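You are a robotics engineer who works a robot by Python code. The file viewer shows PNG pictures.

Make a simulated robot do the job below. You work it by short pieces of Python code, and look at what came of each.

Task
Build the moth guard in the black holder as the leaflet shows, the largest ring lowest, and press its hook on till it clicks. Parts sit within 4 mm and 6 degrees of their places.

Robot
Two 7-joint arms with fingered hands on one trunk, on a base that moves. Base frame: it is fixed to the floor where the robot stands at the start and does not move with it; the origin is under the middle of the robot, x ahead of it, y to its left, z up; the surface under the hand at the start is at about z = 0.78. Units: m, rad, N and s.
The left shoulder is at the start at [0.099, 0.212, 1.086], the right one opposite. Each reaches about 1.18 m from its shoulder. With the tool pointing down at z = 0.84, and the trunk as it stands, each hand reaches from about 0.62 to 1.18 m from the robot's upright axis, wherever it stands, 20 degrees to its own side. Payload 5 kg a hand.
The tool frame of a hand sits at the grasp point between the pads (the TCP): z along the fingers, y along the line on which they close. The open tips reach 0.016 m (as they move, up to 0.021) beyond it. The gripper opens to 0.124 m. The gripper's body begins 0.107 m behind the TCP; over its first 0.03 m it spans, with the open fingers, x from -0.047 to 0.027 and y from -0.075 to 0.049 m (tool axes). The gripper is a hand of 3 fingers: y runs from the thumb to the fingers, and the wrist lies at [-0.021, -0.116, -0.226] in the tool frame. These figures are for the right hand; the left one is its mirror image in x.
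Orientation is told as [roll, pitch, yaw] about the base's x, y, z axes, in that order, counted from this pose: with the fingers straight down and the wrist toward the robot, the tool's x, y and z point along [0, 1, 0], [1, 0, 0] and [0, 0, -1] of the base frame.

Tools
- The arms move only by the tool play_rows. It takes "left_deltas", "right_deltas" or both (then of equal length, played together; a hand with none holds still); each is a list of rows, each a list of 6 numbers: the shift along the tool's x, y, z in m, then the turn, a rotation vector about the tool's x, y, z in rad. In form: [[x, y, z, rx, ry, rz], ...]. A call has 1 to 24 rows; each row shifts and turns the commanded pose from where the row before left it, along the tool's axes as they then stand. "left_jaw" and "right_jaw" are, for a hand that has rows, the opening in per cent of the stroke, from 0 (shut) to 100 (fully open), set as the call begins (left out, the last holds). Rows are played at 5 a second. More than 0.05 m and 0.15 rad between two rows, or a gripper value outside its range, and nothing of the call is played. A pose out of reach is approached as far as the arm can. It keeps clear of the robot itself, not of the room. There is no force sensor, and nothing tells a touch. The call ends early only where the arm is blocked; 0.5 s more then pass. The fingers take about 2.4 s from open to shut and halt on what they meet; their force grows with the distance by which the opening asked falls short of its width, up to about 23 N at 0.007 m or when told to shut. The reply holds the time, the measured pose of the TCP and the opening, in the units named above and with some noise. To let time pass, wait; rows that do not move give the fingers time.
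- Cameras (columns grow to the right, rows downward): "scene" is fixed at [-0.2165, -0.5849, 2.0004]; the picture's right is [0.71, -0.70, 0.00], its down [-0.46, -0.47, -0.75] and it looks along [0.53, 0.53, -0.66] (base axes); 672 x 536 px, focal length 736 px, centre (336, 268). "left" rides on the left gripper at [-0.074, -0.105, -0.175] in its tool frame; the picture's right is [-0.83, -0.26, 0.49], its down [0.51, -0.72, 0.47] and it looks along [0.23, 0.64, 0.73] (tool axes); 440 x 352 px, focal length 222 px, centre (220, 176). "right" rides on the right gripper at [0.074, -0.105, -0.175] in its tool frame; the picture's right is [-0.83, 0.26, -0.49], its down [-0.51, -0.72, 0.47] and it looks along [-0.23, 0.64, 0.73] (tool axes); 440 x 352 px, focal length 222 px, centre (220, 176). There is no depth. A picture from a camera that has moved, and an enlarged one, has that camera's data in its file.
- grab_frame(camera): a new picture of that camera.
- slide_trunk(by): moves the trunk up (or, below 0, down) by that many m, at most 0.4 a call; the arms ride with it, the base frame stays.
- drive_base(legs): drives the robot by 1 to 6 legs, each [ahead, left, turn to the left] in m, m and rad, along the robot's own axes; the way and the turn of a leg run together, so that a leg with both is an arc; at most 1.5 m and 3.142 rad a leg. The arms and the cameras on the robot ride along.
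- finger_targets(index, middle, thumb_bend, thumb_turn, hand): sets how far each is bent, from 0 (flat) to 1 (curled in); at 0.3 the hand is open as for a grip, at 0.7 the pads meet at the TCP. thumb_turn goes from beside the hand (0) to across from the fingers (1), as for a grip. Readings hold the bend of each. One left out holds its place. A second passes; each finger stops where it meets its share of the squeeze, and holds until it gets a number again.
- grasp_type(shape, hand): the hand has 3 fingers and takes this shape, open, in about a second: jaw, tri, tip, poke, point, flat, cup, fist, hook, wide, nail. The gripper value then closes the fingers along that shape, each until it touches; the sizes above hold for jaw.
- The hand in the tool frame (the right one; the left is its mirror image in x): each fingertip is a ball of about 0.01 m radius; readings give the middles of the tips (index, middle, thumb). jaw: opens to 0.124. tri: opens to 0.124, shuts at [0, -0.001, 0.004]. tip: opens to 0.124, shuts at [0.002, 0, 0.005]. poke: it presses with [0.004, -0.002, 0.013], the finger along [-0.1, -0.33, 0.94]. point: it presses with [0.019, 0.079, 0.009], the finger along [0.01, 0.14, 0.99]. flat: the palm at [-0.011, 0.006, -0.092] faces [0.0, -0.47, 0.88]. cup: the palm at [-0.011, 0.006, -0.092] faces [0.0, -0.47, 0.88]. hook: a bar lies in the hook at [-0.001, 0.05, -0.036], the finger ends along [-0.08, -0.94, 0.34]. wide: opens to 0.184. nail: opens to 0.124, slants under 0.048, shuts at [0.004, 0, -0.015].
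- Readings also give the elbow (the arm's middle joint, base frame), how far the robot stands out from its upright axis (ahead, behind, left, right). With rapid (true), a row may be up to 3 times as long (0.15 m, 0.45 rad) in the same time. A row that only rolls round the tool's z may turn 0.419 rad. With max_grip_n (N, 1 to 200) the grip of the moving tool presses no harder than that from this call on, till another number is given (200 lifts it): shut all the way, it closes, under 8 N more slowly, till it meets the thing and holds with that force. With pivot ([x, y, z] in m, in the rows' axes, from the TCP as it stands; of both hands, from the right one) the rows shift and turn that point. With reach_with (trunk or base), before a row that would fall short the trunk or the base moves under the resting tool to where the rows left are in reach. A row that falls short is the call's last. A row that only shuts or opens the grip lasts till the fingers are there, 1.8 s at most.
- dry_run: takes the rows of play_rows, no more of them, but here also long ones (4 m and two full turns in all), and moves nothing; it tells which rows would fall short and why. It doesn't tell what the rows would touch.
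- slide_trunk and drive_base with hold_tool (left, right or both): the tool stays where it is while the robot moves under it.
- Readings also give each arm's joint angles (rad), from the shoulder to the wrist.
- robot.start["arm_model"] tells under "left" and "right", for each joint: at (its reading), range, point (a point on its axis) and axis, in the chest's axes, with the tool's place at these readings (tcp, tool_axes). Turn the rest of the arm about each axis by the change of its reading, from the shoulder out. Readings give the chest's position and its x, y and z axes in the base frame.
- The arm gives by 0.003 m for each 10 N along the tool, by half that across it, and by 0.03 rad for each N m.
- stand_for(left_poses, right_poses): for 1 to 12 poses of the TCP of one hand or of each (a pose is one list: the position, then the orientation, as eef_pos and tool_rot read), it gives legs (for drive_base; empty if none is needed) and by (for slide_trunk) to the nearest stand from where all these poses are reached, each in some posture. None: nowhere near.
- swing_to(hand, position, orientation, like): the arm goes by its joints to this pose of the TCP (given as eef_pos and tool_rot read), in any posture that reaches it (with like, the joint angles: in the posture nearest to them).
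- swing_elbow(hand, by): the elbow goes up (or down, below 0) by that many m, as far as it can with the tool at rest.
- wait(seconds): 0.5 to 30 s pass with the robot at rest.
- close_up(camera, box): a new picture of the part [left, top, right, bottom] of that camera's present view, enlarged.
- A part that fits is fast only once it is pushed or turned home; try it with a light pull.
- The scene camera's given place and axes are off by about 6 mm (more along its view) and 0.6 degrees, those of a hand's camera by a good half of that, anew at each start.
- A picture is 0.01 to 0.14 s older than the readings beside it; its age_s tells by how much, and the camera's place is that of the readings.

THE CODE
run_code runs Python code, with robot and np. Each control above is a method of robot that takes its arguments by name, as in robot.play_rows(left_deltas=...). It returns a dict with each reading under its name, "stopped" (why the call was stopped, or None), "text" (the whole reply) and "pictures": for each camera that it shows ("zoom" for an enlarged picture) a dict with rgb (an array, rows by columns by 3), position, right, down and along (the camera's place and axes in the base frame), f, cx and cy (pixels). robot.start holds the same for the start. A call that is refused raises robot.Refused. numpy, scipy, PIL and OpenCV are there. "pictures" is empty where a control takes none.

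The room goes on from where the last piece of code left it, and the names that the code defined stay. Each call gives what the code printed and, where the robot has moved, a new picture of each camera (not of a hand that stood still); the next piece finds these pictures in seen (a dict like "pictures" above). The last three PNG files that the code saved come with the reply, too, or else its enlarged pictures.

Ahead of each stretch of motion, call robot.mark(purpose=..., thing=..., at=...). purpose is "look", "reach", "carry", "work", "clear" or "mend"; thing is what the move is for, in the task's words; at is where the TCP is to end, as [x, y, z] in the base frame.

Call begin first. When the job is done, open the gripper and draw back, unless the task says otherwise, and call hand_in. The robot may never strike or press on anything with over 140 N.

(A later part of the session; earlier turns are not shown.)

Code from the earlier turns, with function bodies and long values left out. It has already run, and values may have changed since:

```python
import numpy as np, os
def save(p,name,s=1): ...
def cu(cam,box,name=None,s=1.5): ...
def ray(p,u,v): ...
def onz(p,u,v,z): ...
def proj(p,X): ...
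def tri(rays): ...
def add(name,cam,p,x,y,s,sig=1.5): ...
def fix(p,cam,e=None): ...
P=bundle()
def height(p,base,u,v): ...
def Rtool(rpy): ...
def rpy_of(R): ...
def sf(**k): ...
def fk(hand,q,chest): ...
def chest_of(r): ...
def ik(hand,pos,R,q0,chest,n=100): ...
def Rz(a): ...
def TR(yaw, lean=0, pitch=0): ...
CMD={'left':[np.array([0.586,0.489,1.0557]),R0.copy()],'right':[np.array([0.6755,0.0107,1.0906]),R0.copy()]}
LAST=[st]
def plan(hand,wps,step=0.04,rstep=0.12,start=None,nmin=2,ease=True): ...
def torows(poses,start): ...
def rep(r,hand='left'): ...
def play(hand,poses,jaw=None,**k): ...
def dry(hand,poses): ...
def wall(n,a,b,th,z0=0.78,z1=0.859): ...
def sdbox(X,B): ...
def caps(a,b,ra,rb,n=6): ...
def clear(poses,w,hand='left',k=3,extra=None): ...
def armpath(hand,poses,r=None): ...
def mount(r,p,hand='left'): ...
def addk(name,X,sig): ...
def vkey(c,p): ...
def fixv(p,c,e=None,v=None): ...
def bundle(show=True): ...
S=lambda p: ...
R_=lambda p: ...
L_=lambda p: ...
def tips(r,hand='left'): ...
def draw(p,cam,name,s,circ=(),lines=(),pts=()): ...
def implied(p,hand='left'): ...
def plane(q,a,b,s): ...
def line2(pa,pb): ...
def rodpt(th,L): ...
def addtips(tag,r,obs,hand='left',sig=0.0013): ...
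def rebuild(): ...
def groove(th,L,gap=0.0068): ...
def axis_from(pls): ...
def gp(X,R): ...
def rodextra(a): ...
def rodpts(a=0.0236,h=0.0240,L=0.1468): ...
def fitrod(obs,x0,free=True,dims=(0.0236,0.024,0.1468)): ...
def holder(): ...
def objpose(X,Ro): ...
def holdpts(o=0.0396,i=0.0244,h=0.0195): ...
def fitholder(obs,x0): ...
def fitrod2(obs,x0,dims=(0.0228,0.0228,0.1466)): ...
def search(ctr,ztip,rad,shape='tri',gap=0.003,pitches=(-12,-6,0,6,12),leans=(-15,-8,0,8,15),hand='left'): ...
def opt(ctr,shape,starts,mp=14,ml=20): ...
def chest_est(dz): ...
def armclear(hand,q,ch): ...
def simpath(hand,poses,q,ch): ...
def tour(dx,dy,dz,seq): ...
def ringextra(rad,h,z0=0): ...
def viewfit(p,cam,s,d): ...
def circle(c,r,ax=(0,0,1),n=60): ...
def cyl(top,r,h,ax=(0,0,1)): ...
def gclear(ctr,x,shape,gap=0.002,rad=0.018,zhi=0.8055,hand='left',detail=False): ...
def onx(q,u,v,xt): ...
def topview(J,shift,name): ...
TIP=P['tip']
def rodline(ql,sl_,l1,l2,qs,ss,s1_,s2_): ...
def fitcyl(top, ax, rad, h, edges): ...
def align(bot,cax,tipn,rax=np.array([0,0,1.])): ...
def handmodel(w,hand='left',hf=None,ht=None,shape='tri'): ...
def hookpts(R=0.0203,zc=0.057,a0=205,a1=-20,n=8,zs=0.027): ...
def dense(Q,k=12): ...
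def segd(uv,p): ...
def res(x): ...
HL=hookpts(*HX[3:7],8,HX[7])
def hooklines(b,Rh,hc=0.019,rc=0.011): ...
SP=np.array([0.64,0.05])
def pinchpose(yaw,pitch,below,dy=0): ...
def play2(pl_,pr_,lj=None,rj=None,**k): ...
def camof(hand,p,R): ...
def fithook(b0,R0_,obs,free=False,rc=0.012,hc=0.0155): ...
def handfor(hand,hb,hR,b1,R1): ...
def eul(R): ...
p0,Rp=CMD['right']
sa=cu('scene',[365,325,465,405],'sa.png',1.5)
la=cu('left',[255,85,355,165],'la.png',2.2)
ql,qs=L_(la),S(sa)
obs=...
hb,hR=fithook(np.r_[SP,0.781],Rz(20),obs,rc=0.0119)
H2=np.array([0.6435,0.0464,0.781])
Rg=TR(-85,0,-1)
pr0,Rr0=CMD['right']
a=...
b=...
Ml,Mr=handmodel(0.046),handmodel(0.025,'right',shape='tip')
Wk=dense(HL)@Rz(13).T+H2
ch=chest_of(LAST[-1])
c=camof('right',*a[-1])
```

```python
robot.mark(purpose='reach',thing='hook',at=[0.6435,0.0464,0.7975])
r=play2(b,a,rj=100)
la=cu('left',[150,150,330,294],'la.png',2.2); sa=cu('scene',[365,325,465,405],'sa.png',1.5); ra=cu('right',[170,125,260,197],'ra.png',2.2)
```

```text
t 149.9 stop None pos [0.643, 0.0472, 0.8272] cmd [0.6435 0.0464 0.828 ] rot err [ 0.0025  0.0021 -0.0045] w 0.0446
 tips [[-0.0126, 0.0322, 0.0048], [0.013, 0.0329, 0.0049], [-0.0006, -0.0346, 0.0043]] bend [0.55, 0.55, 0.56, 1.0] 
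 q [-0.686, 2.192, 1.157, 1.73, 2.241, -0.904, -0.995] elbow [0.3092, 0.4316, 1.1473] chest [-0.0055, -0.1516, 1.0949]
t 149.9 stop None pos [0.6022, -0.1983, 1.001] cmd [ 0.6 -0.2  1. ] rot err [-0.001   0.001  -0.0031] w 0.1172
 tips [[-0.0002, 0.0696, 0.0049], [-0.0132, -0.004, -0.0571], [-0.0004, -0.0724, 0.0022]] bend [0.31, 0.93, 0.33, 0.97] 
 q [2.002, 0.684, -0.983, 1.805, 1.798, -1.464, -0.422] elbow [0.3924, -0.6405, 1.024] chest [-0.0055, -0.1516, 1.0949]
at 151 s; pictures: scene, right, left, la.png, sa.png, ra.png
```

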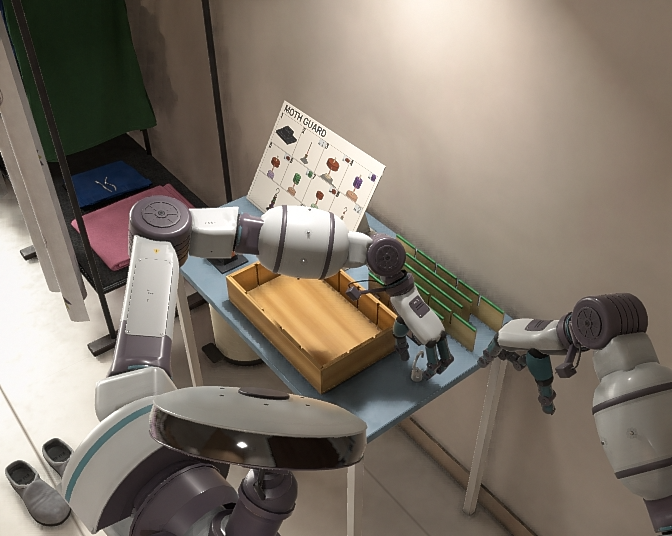

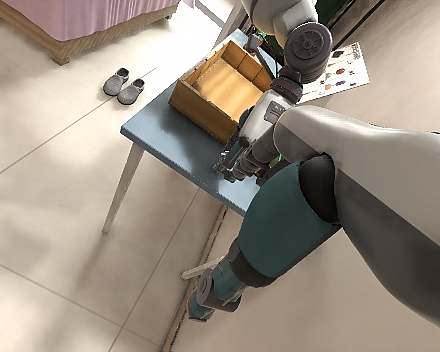

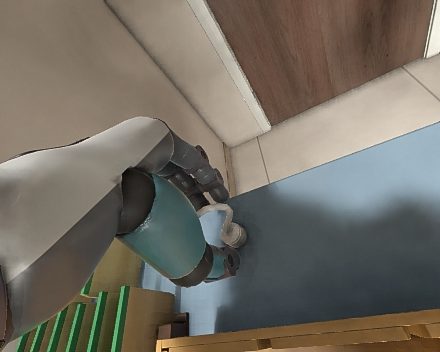

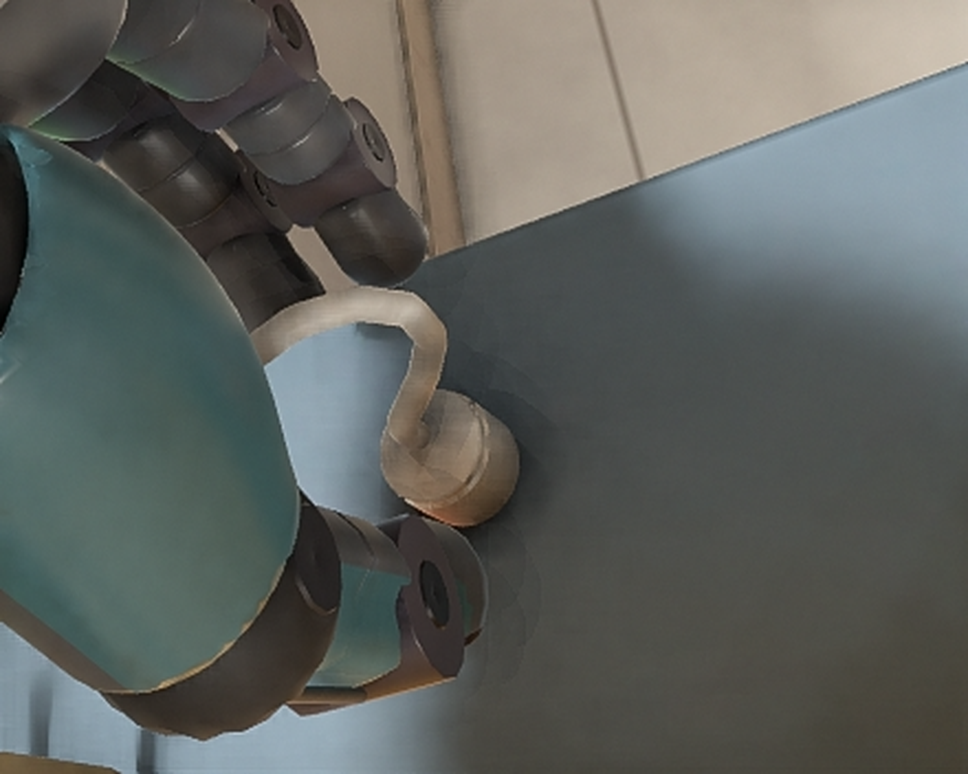

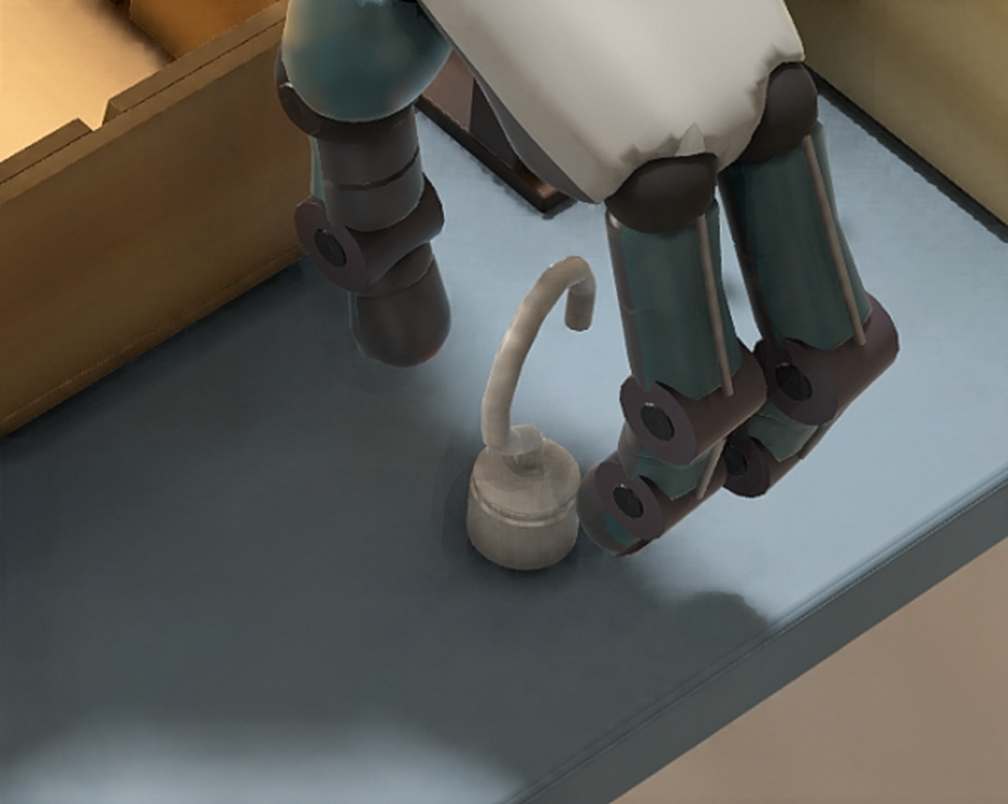

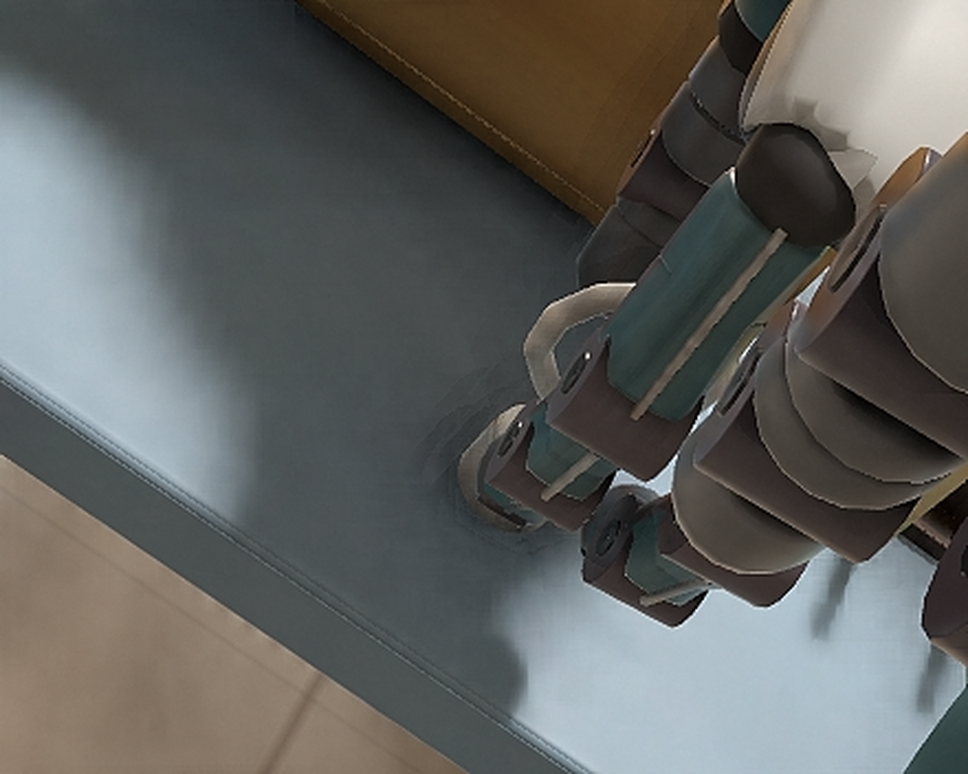

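```python
print(onz(L_(la),435/2.2,450/2.2,0.7965))
pg=np.array([0.6438,0.0462,0.7978])
r=play('left',plan('left',[(pg,Rg)],step=0.015))
r=play('left',[(pg,Rg)],jaw=0,max_grip_n=12)
la=cu('left',[160,170,300,282],'la.png',2.2); sa=cu('scene',[375,335,455,399],'sa.png',1.5); print(tips(r))
```

```text
[0.6458 0.0453 0.7965]
t 154.4 stop None pos [0.6459, 0.0457, 0.7974] cmd [0.6438 0.0462 0.7978] rot err [ 0.0025  0.0021 -0.0045] w 0.0446
 tips [[-0.0126, 0.0322, 0.0048], [0.013, 0.0329, 0.0049], [-0.0006, -0.0346, 0.0043]] bend [0.55, 0.55, 0.56, 1.0] 
 q [-0.724, 2.201, 1.145, 1.719, 2.234, -0.867, -1.021] elbow [0.3143, 0.4289, 1.1333] chest [-0.0054, -0.1517, 1.0949]
t 156.0 stop None pos [0.6461, 0.0458, 0.7971] cmd [0.6438 0.0462 0.7978] rot err [ 0.0025  0.0021 -0.0045] w 0.0115
 tips [[-0.0126, 0.0148, 0.0054], [0.0125, 0.0141, 0.0047], [0.0004, -0.019, 0.0036]] bend [0.66, 0.67, 0.65, 1.0] 
 q [-0.724, 2.201, 1.145, 1.719, 2.234, -0.867, -1.021] elbow [0.3143, 0.4289, 1.1333] chest [-0.0053, -0.1516, 1.0949]
[[0.6349 0.0298 0.7919]
 [0.6599 0.0328 0.7926]
 [0.6448 0.0647 0.7932]]
at 156 s; pictures: scene, left, la.png, sa.png
```

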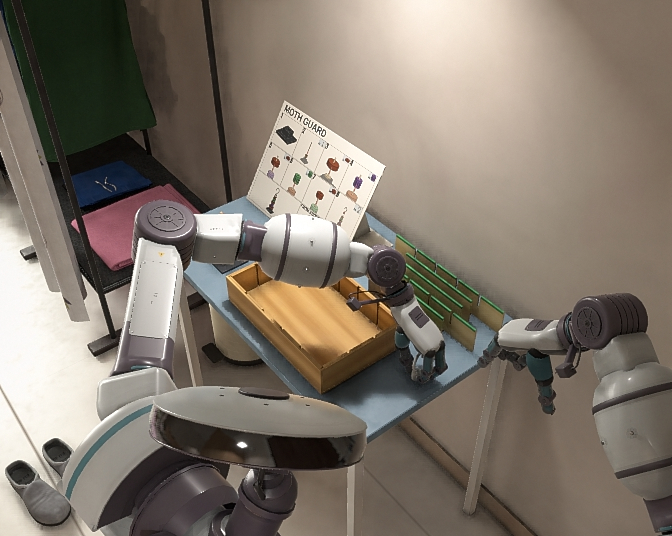

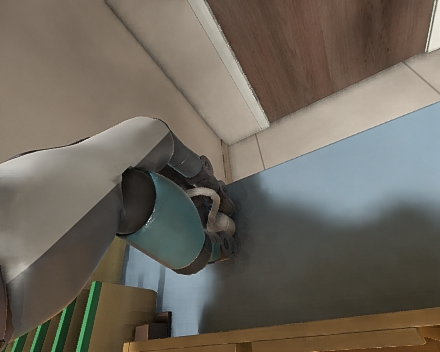

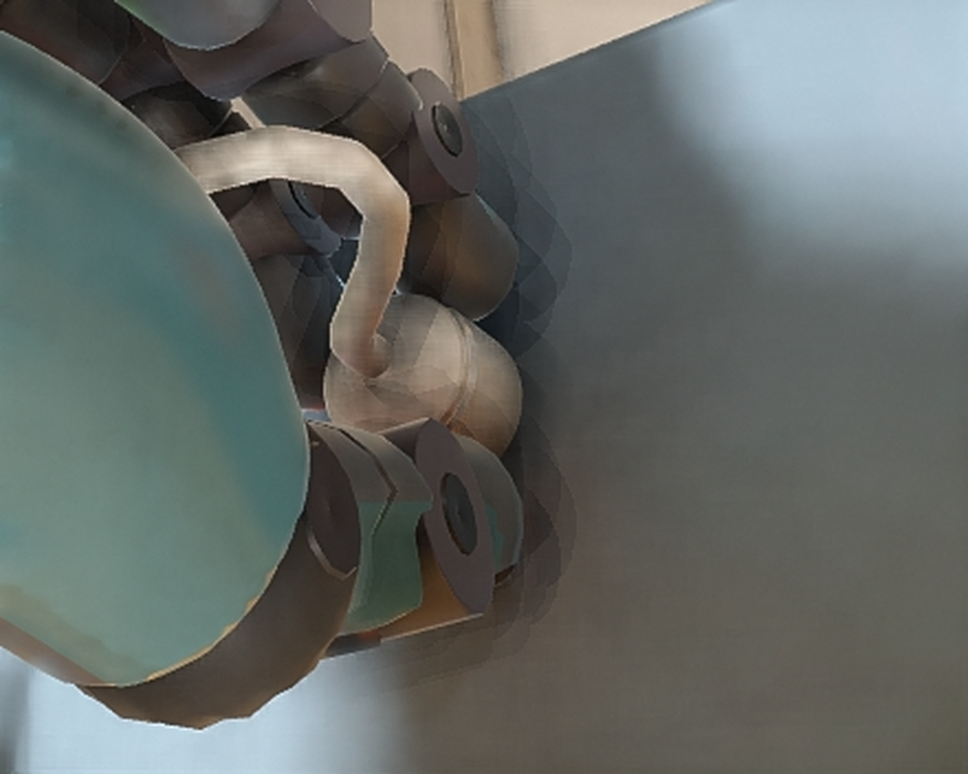

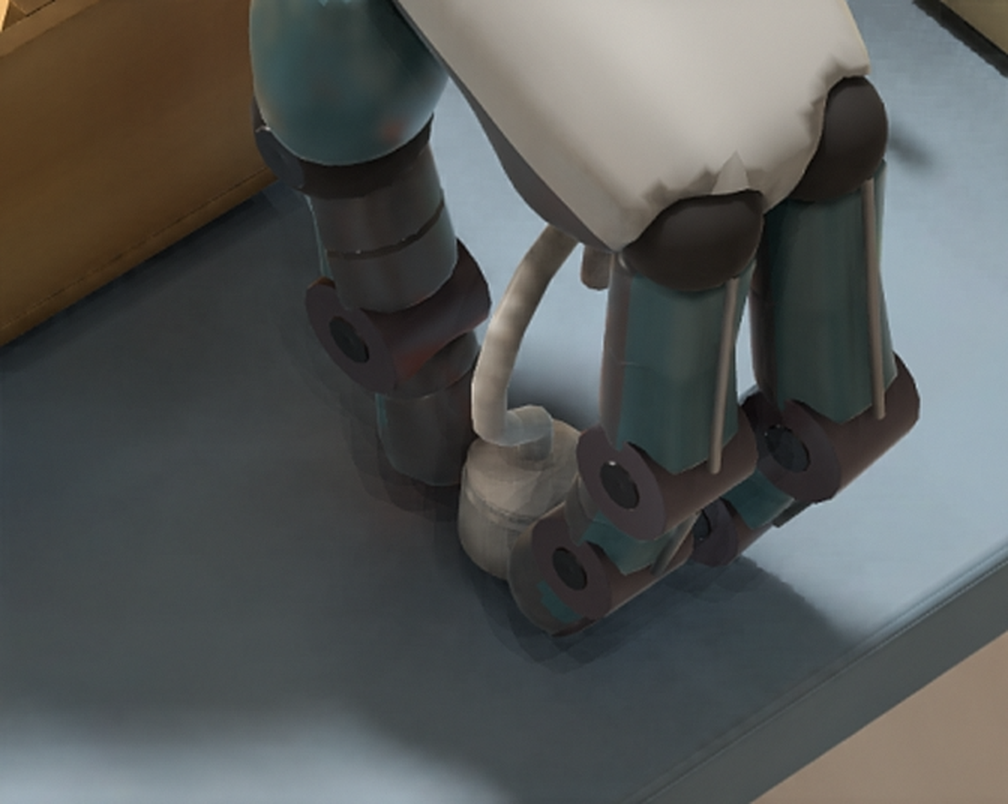

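```python
ql,qs=L_(la),S(sa)
obs=[(ql,2.2,'wire',[(200,168),(270,152),(350,162),(384,205),(381,260),(365,305)]),(ql,2.2,1,(357,340)),(ql,2.2,'bot',[(522,398),(508,357),(510,445)]),(ql,2.2,'top',[(470,360),(458,410),(325,385),(420,294)]),
     (qs,1.5,'wire',[(558,240),(525,285),(502,340),(490,395)]),(qs,1.5,9,(595,275)),(qs,1.5,1,(533,424)),(qs,1.5,'bot',[(459,530),(475,562),(500,578)]),(qs,1.5,'top',[(462,478),(480,512),(515,527)])]
hb,hR=fithook(H2,Rz(13),obs,rc=0.0119)
draw(la,'left','la.png',2.2,lines=hooklines(hb,hR,0.0155,0.0119));draw(sa,'scene','sa.png',1.5,lines=hooklines(hb,hR,0.0155,0.0119))
pm,Rm=np.array(LAST[-1]['left_eef_pos']),Rtool(LAST[-1]['left_tool_rot']);print('in hand',Rm.T@(hb-pm))
hw=handfor('left',hb-pm+CMD['left'][0],hR,np.r_[TIP[:2]+[0.002,-0.0012],0.951],Rz(83.6)); print(hw[0],eul(hw[1]))
p0,Rg=CMD['left']
poses=plan('left',[(p0+[0,0,0.06],Rg),(np.array([0.635,0.17,0.93]),TR(-68,0,-1)),(np.array([0.605,0.57,0.98]),TR(-22,0,-1)),hw],step=0.04)
print(len(poses),clear(poses[1:],0.012)); print(simpath('left',poses+[(hw[0]-[0,0,0.04],hw[1])],LAST[-1]['left_joint angles'],chest_of(LAST[-1])))
```

```text
hook b [0.6466 0.0469 0.7811] axis [-0.0232 -0.0031  0.9997] heading 10.2 rc,hc [0.0124 0.0154] rms 5.48
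in hand [ 0.0006 -0.0013  0.016 ]
[0.601  0.6504 0.967 ] (np.float64(-11.6), array([-1.1, -1.3,  0. ]))
20 [('rod', (0.0197, 18, [0.0, -0.016, 0.003])), ('stack', (0.0331, 18, [0.012, 0.016, 0.005])), ('dr2', (0.0383, 0, [0.0, -0.043, -0.036]))]
(array([-0.3557,  1.6559,  1.0725,  1.1921,  1.9462, -1.0991, -0.5712]), np.float64(7.482184631158339e-05), (0.123, 'dr2'))
at 156 s; pictures: la.png, sa.png
```

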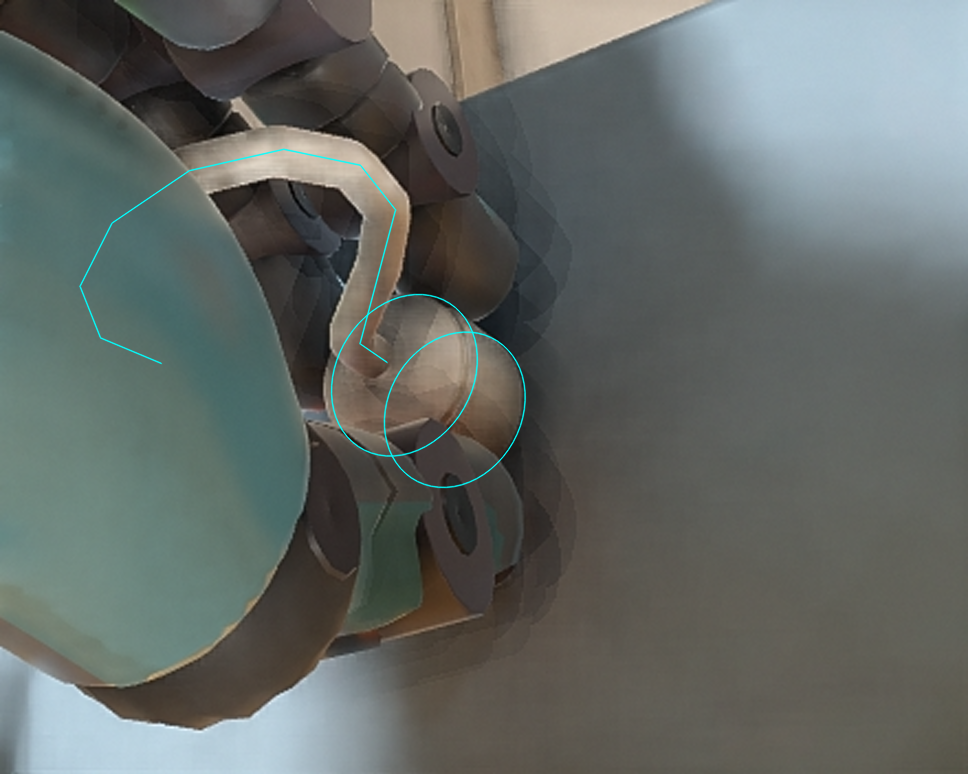

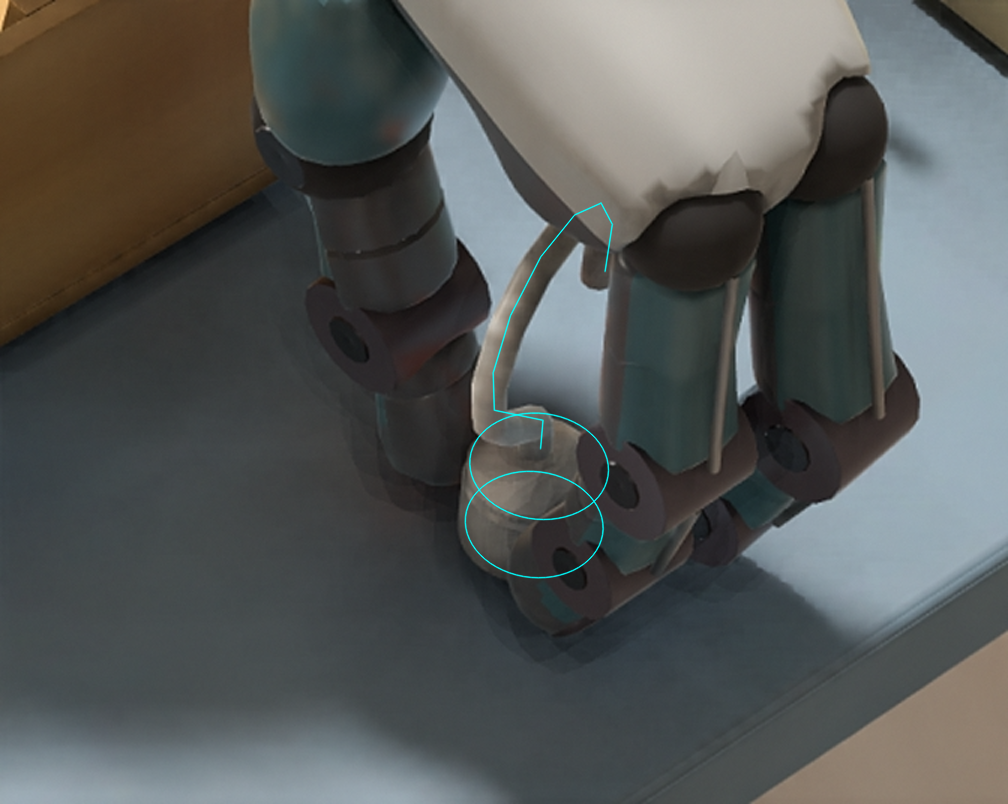

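```python
hw=(np.array([0.6008,0.6506,0.967]),TR(-14,0,-1))
robot.mark(purpose='carry',thing='hook',at=[0.6,0.651,0.936])
poses=plan('left',[(p0+[0,0,0.06],Rg),(np.array([0.635,0.17,0.93]),TR(-68,0,-1)),(np.array([0.605,0.57,0.98]),TR(-22,0,-1)),hw],step=0.04)
r=play('left',poses)
la=cu('left',[170,170,330,298],'la.png',2.2); sa=cu('scene',[178,165,278,245],'sa.png',1.5)
uv=proj(seen['right'],TIP); rr=robot.grab_frame(camera='right')['pictures']['right']; uv=proj(R_(rr),TIP); print(uv)
u,v=int(uv[0]),int(uv[1]); ra=cu('right',[u-35,max(0,v-25),u+25,max(0,v-25)+48],'ra.png',2.2)
```

```text
t 161.0 stop None pos [0.5995, 0.6508, 0.9671] cmd [0.6008 0.6506 0.967 ] rot err [-0.0025  0.0051 -0.0074] w 0.0128
 tips [[-0.0126, 0.0148, 0.0054], [0.0125, 0.0141, 0.0047], [0.0004, -0.0189, 0.0032]] bend [0.66, 0.67, 0.65, 1.0] 
 q [-0.264, 1.669, 1.045, 1.187, 1.923, -1.161, -0.588] elbow [0.08, 0.5333, 1.1177] chest [-0.0063, -0.1515, 1.0961]
[269.5612  22.6559]
at 162 s; pictures: scene, left, la.png, sa.png, ra.png
```

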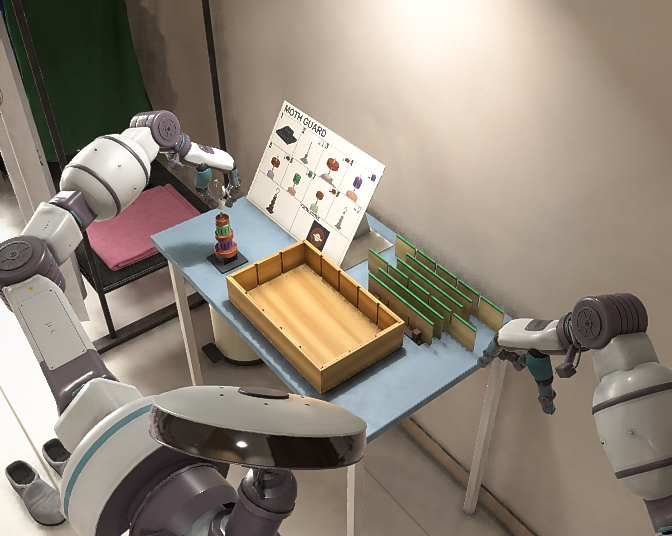

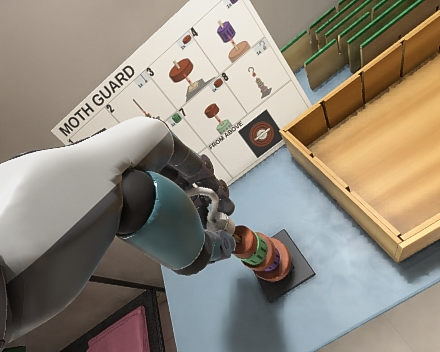

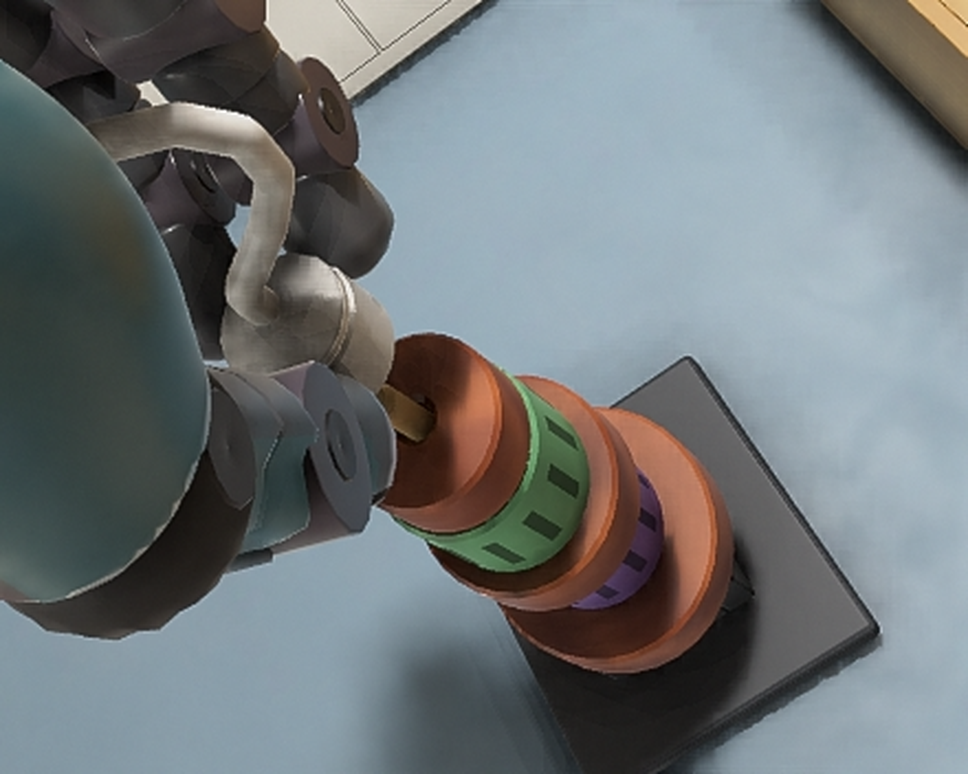

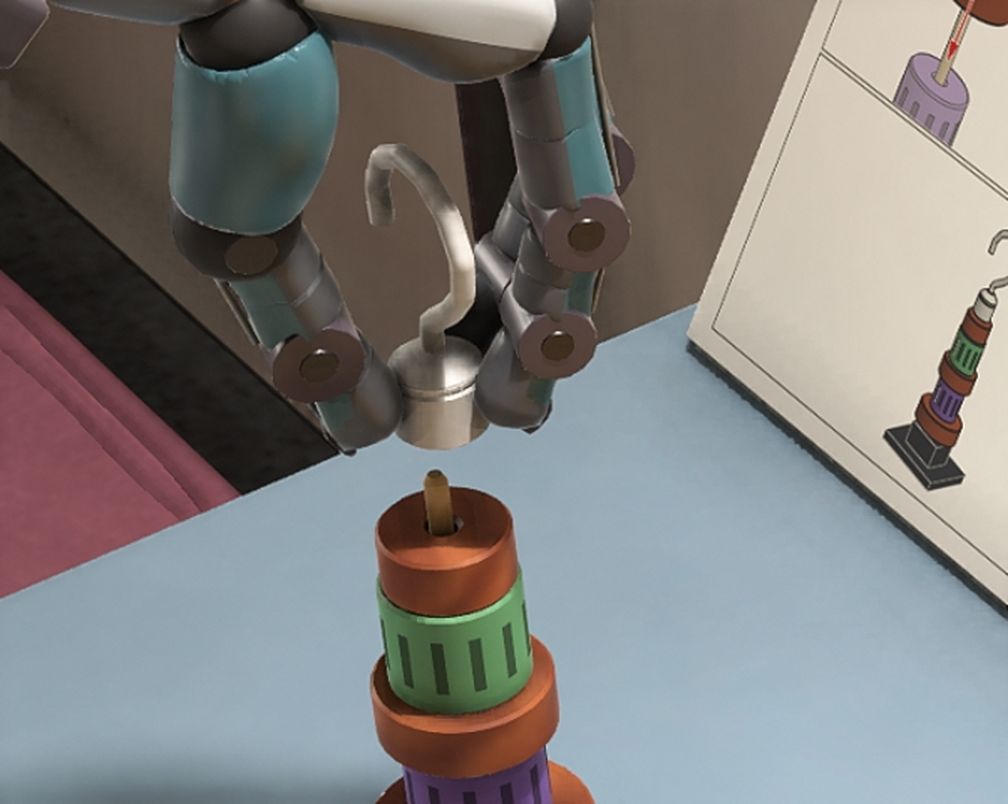

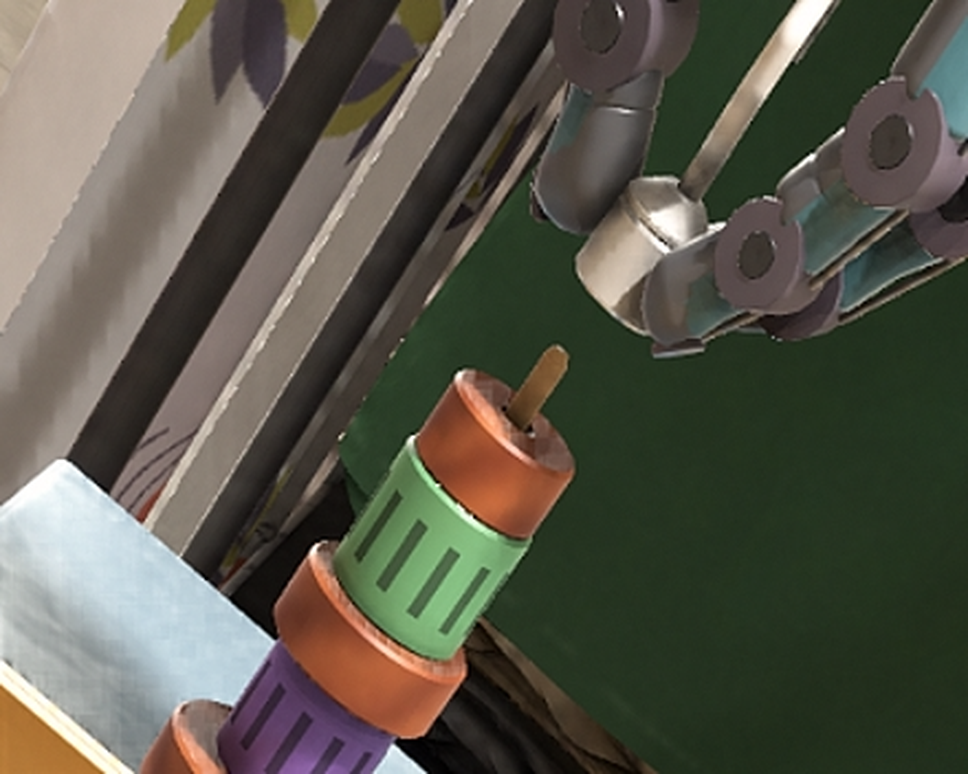

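```python
P['r5']=np.array([0.598,0.6521,0.9193])
for n in ('pFR','r5','tip','HbNR'): print(n,(proj(L_(la),P[n])*2.2).round(0),(proj(S(sa),P[n])*1.5).round(0),(proj(R_(ra),P[n])*2.2).round(0))
print(height(S(sa),TIP,444/1.5,524/1.5),height(S(sa),TIP,435/1.5,473/1.5))
viewfit(la,'left',2.2,{'pFR':(689,357),'r5':(413,420),'HbNR':(752,595)})
viewfit(ra,'right',2.2,{'tip':(561,349),'r5':(518,419)})
ql,qs,qr_=L_(la),S(sa),R_(ra)
obs=[(ql,2.2,'wire',[(110,140),(175,126),(240,135),(272,172),(270,220),(256,260)]),(ql,2.2,1,(248,292)),(ql,2.2,'bot',[(394,345),(382,310),(384,383)]),(ql,2.2,'top',[(350,308),(338,356),(300,254)]),
     (qs,1.5,'wire',[(392,157),(425,185),(450,225),(462,270),(378,185)]),(qs,1.5,9,(381,215)),(qs,1.5,1,(431,322)),(qs,1.5,'bot',[(445,449),(410,441),(475,439)]),(qs,1.5,'top',[(440,398),(405,389),(470,389),(388,365)]),
     (qr_,2.2,'wire',[(700,175),(745,110),(805,22)]),(qr_,2.2,'bot',[(577,268),(600,302),(635,329)]),(qr_,2.2,'top',[(629,192),(640,218),(665,245)])]
hb,hR=fithook(np.r_[TIP[:2],0.951],Rz(84),obs,rc=0.0119)
ex=[[P['r5'],TIP],circle(P['r5'],0.016,[0,0,1.])]
draw(la,'left','la.png',2.2,lines=hooklines(hb,hR,0.0155,0.0119)+ex);draw(sa,'scene','sa.png',1.5,lines=hooklines(hb,hR,0.0155,0.0119)+ex);draw(ra,'right','ra.png',2.2,lines=hooklines(hb,hR,0.0155,0.0119)+ex)
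```

```text
pFR [688. 343.] [710. 946.] [ 284. 1080.]
r5 [418. 417.] [441. 525.] [531. 430.]
tip [382. 394.] [434. 476.] [574. 366.]
HbNR [757. 586.] [ 468. 1001.] [115. 893.]
(np.float64(0.9194791227226983), [0.0004, 0.0004]) (np.float64(0.9350623266752892), [0.0001, 0.0001])
view [ 0.0004 -0.0012  0.0001 -0.0027 -0.0036  0.0011] rms 3.7739419600463826
view [ 0.0013 -0.0001 -0.0002 -0.0003 -0.0002 -0.0031] rms 2.0425472770578086
hook b [0.6021 0.6509 0.9496] axis [-0.0113 -0.0243  0.9996] heading 83.3 rc,hc [0.012  0.0157] rms 2.11
at 162 s; pictures: la.png, sa.png, ra.png
```

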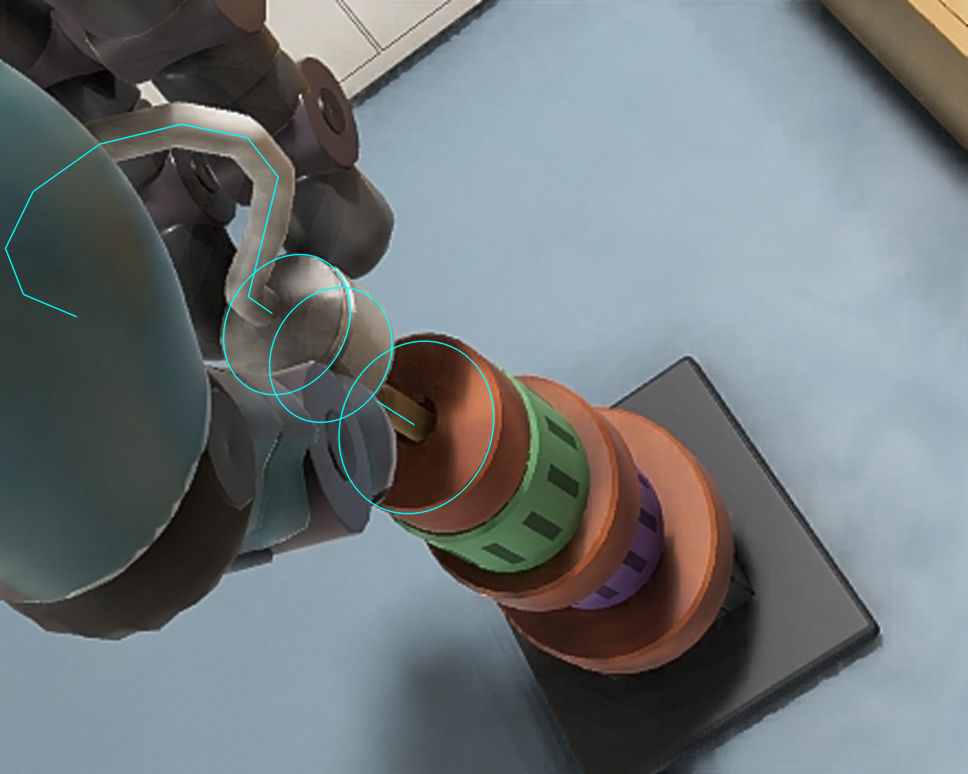

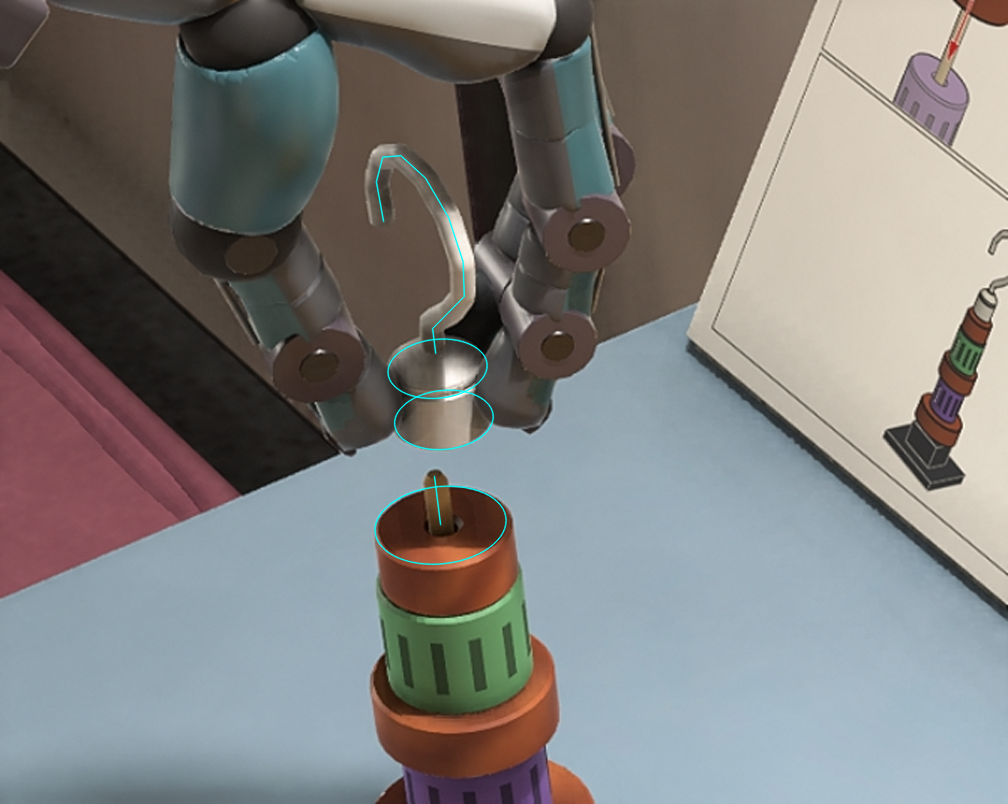

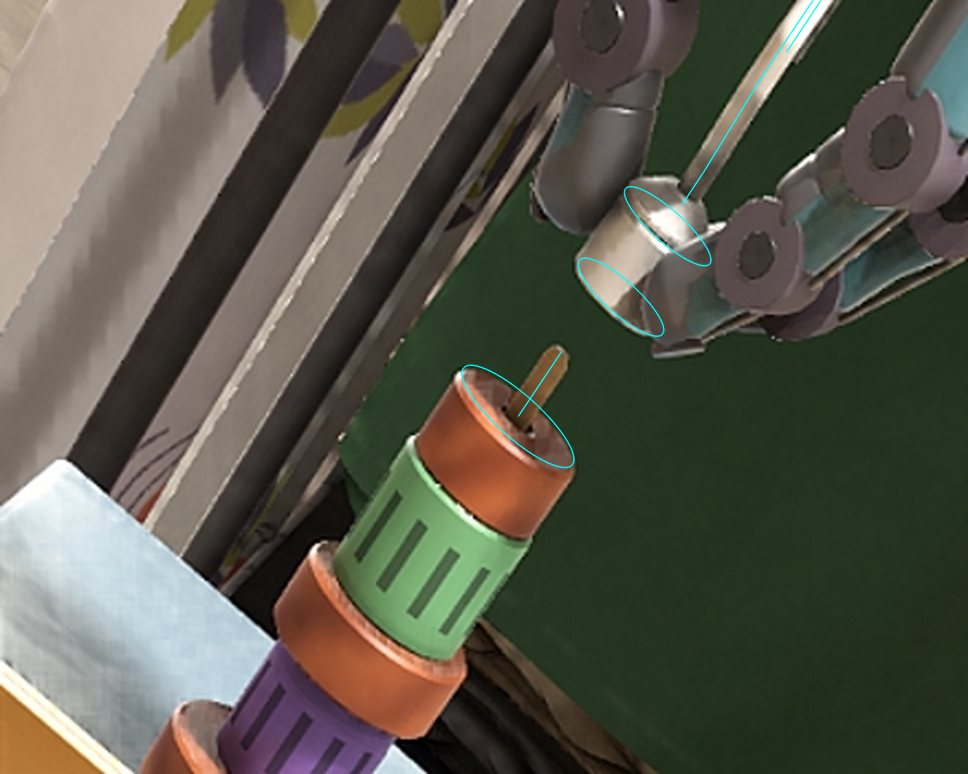

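```python
pn,Rn=handfor('left',hb,hR,np.array([0.5983,0.652,0.9375]),Rz(83.6)); p0=CMD['left'][0]; print(pn,eul(Rn))
poses=[(np.r_[pn[:2],p0[2]-0.004],Rn),(np.r_[pn[:2],p0[2]-0.009],Rn),(pn,Rn)]
r=play('left',poses)
def look3():
    global la,sa,ra
    la=cu('left',[185,185,285,265],'la.png',2.2); sa=cu('scene',[192,180,252,228],'sa.png',1.5); ra=cu('right',[246,4,296,44],'ra.png',2.2)
look3()
```

```text
[0.5972 0.6521 0.9549] (np.float64(-13.6), array([-0.7, -1.5,  0. ]))
t 165.1 stop None pos [0.5965, 0.6518, 0.9567] cmd [0.5972 0.6521 0.9549] rot err [-0.0007  0.0053 -0.0022] w 0.0125
 tips [[-0.0122, 0.016, 0.0054], [0.0125, 0.0141, 0.0047], [0.0004, -0.0189, 0.0032]] bend [0.66, 0.67, 0.65, 1.0] 
 q [-0.274, 1.667, 1.035, 1.173, 1.955, -1.161, -0.602] elbow [0.0811, 0.533, 1.1168] chest [-0.0061, -0.1514, 1.0961]
at 166 s; pictures: scene, left, la.png, sa.png, ra.png
```

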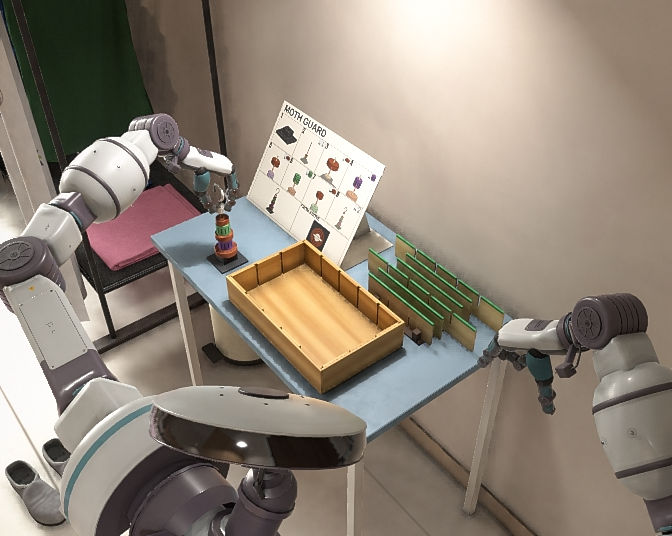

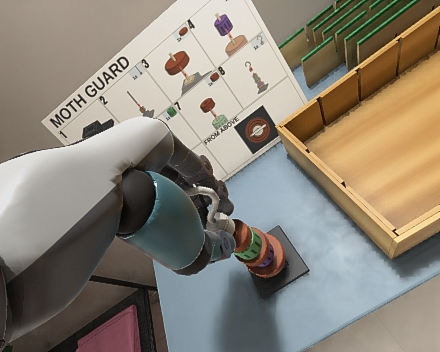

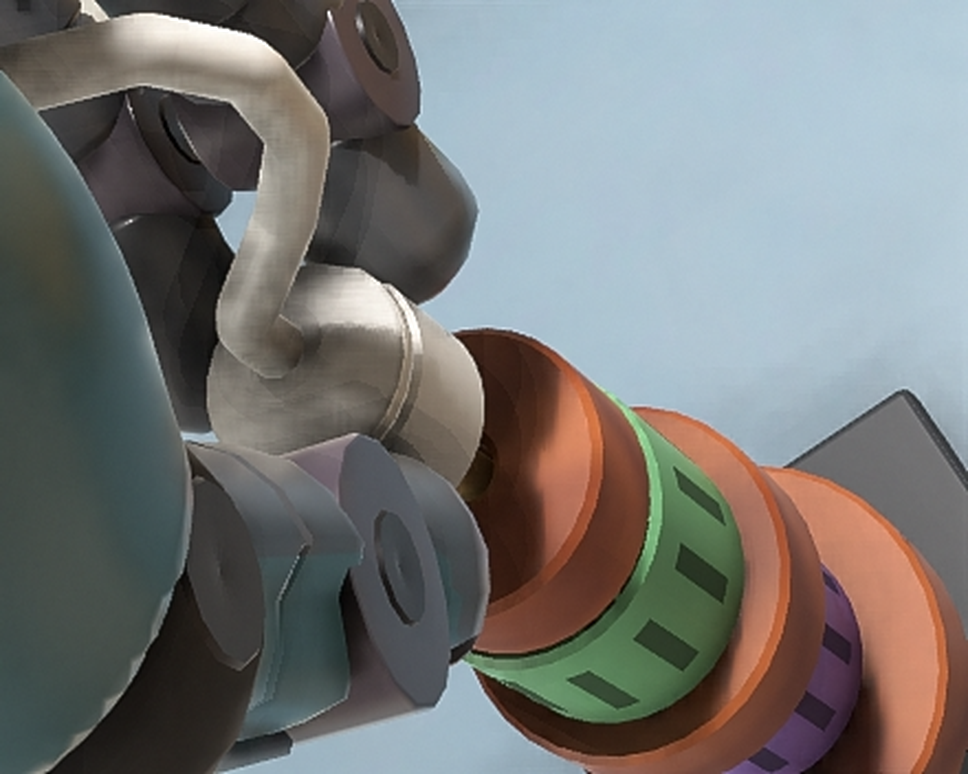

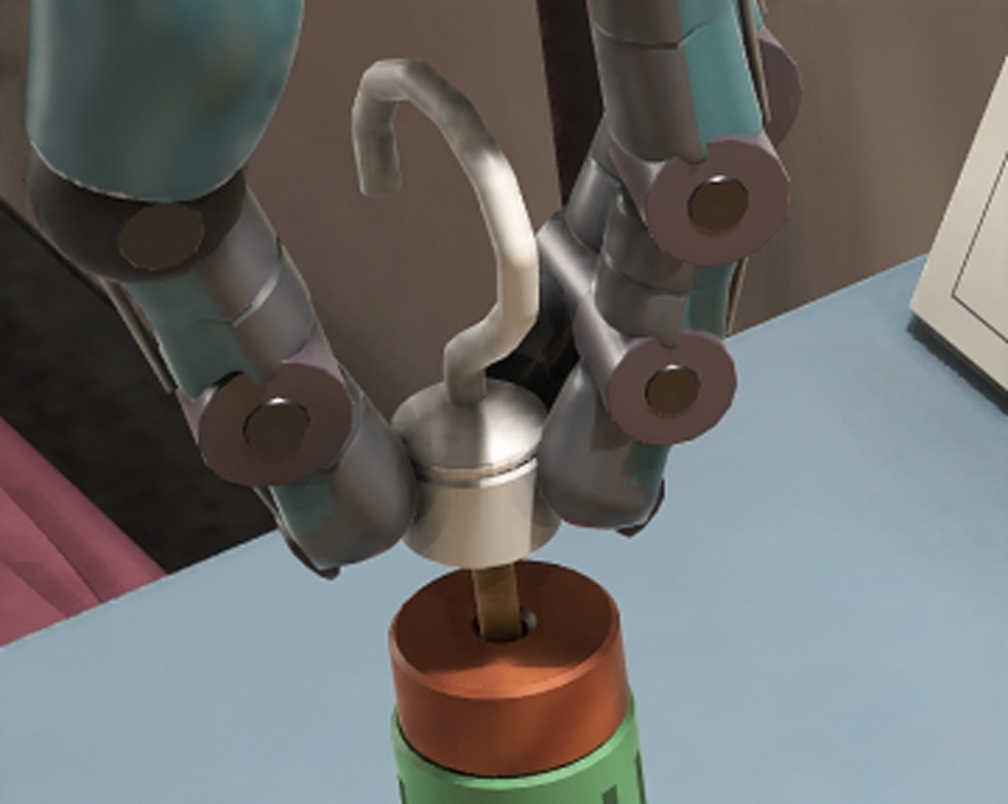

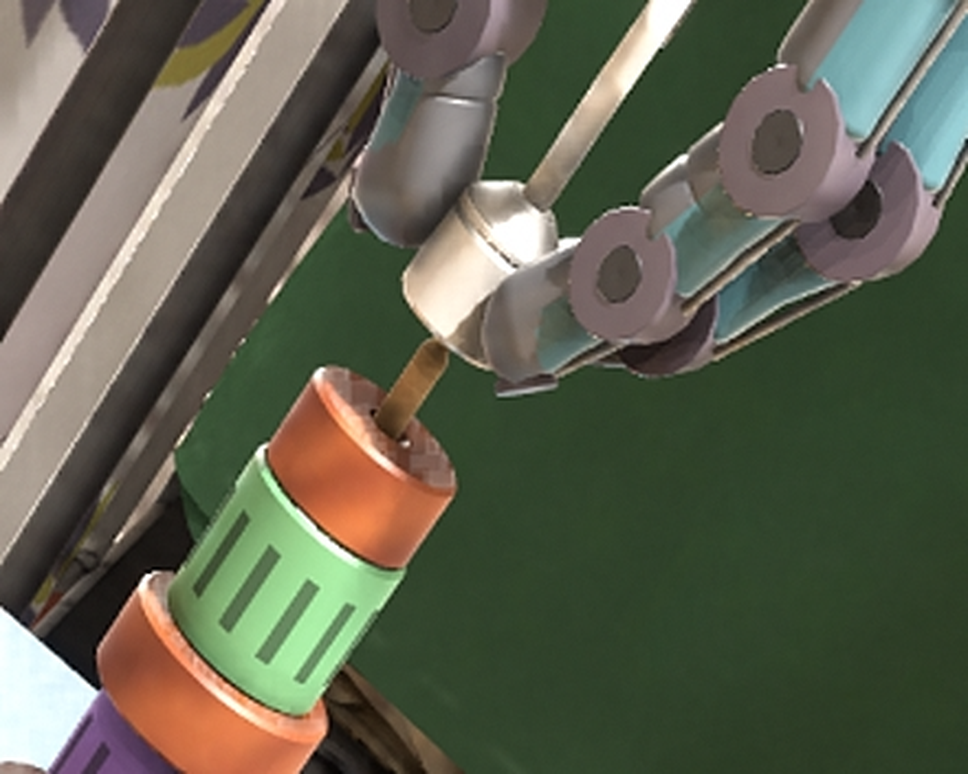

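```python
P['r5']=np.array([0.5984,0.6517,0.9193]); P['tip2']=np.array([0.5982,0.6519,0.9345])
qs=S(sa); print(onz(qs,505/1.5,623/1.5,0.9193), proj(qs,P['r5'])*1.5,proj(qs,P['tip2'])*1.5)
viewfit(ra,'right',2.2,{'tip2':(436,346),'r5':(388,429)})
viewfit(la,'left',2.2,{'pFR':(904,391),'r5':(461,476)})
ql,qr_=L_(la),R_(ra)
obs=[(ql,2.2,'wire',[(40,72),(150,49),(245,68),(296,130),(288,210),(268,270)]),(ql,2.2,1,(253,320)),(ql,2.2,'bot',[(484,408),(466,349),(466,474)]),(ql,2.2,'top',[(421,350),(402,422),(390,286)]),
     (qs,1.5,'wire',[(400,80),(455,125),(495,190),(517,265),(374,125)]),(qs,1.5,9,(380,183)),(qs,1.5,1,(464,358)),(qs,1.5,'bot',[(485,567),(425,555),(538,550)]),(qs,1.5,'top',[(478,483),(420,470),(530,462),(391,425)]),
     (qr_,2.2,'wire',[(548,180),(600,100),(660,20)]),(qr_,2.2,'bot',[(403,288),(430,331),(475,363)]),(qr_,2.2,'top',[(461,202),(475,232),(505,262)])]
hb,hR=fithook(np.r_[TIP[:2],0.938],Rz(84),obs,rc=0.0119)
ex=[[P['r5'],P['tip2']],circle(P['r5'],0.016,[0,0,1.]),[hb,hb-hR[:,2]*0.02]]
draw(la,'left','la.png',2.2,lines=hooklines(hb,hR,0.0155,0.0119)+ex);draw(sa,'scene','sa.png',1.5,lines=hooklines(hb,hR,0.0155,0.0119)+ex);draw(ra,'right','ra.png',2.2,lines=hooklines(hb,hR,0.0155,0.0119)+ex)
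```

```text
[0.5988 0.6516 0.9193] [502.7155 623.7447] [489.8747 540.4167]
view [ 0.0015 -0.0001  0.0002  0.0004 -0.0002 -0.0034] rms 1.7430982696490374
view [ 0.0021 -0.0016  0.0009 -0.0028 -0.0042  0.0006] rms 3.0266929359196
hook b [0.5981 0.6518 0.9392] axis [-0.0048 -0.0171  0.9998] heading 83.8 rc,hc [0.0122 0.0155] rms 2.89
at 166 s; pictures: la.png, sa.png, ra.png
```

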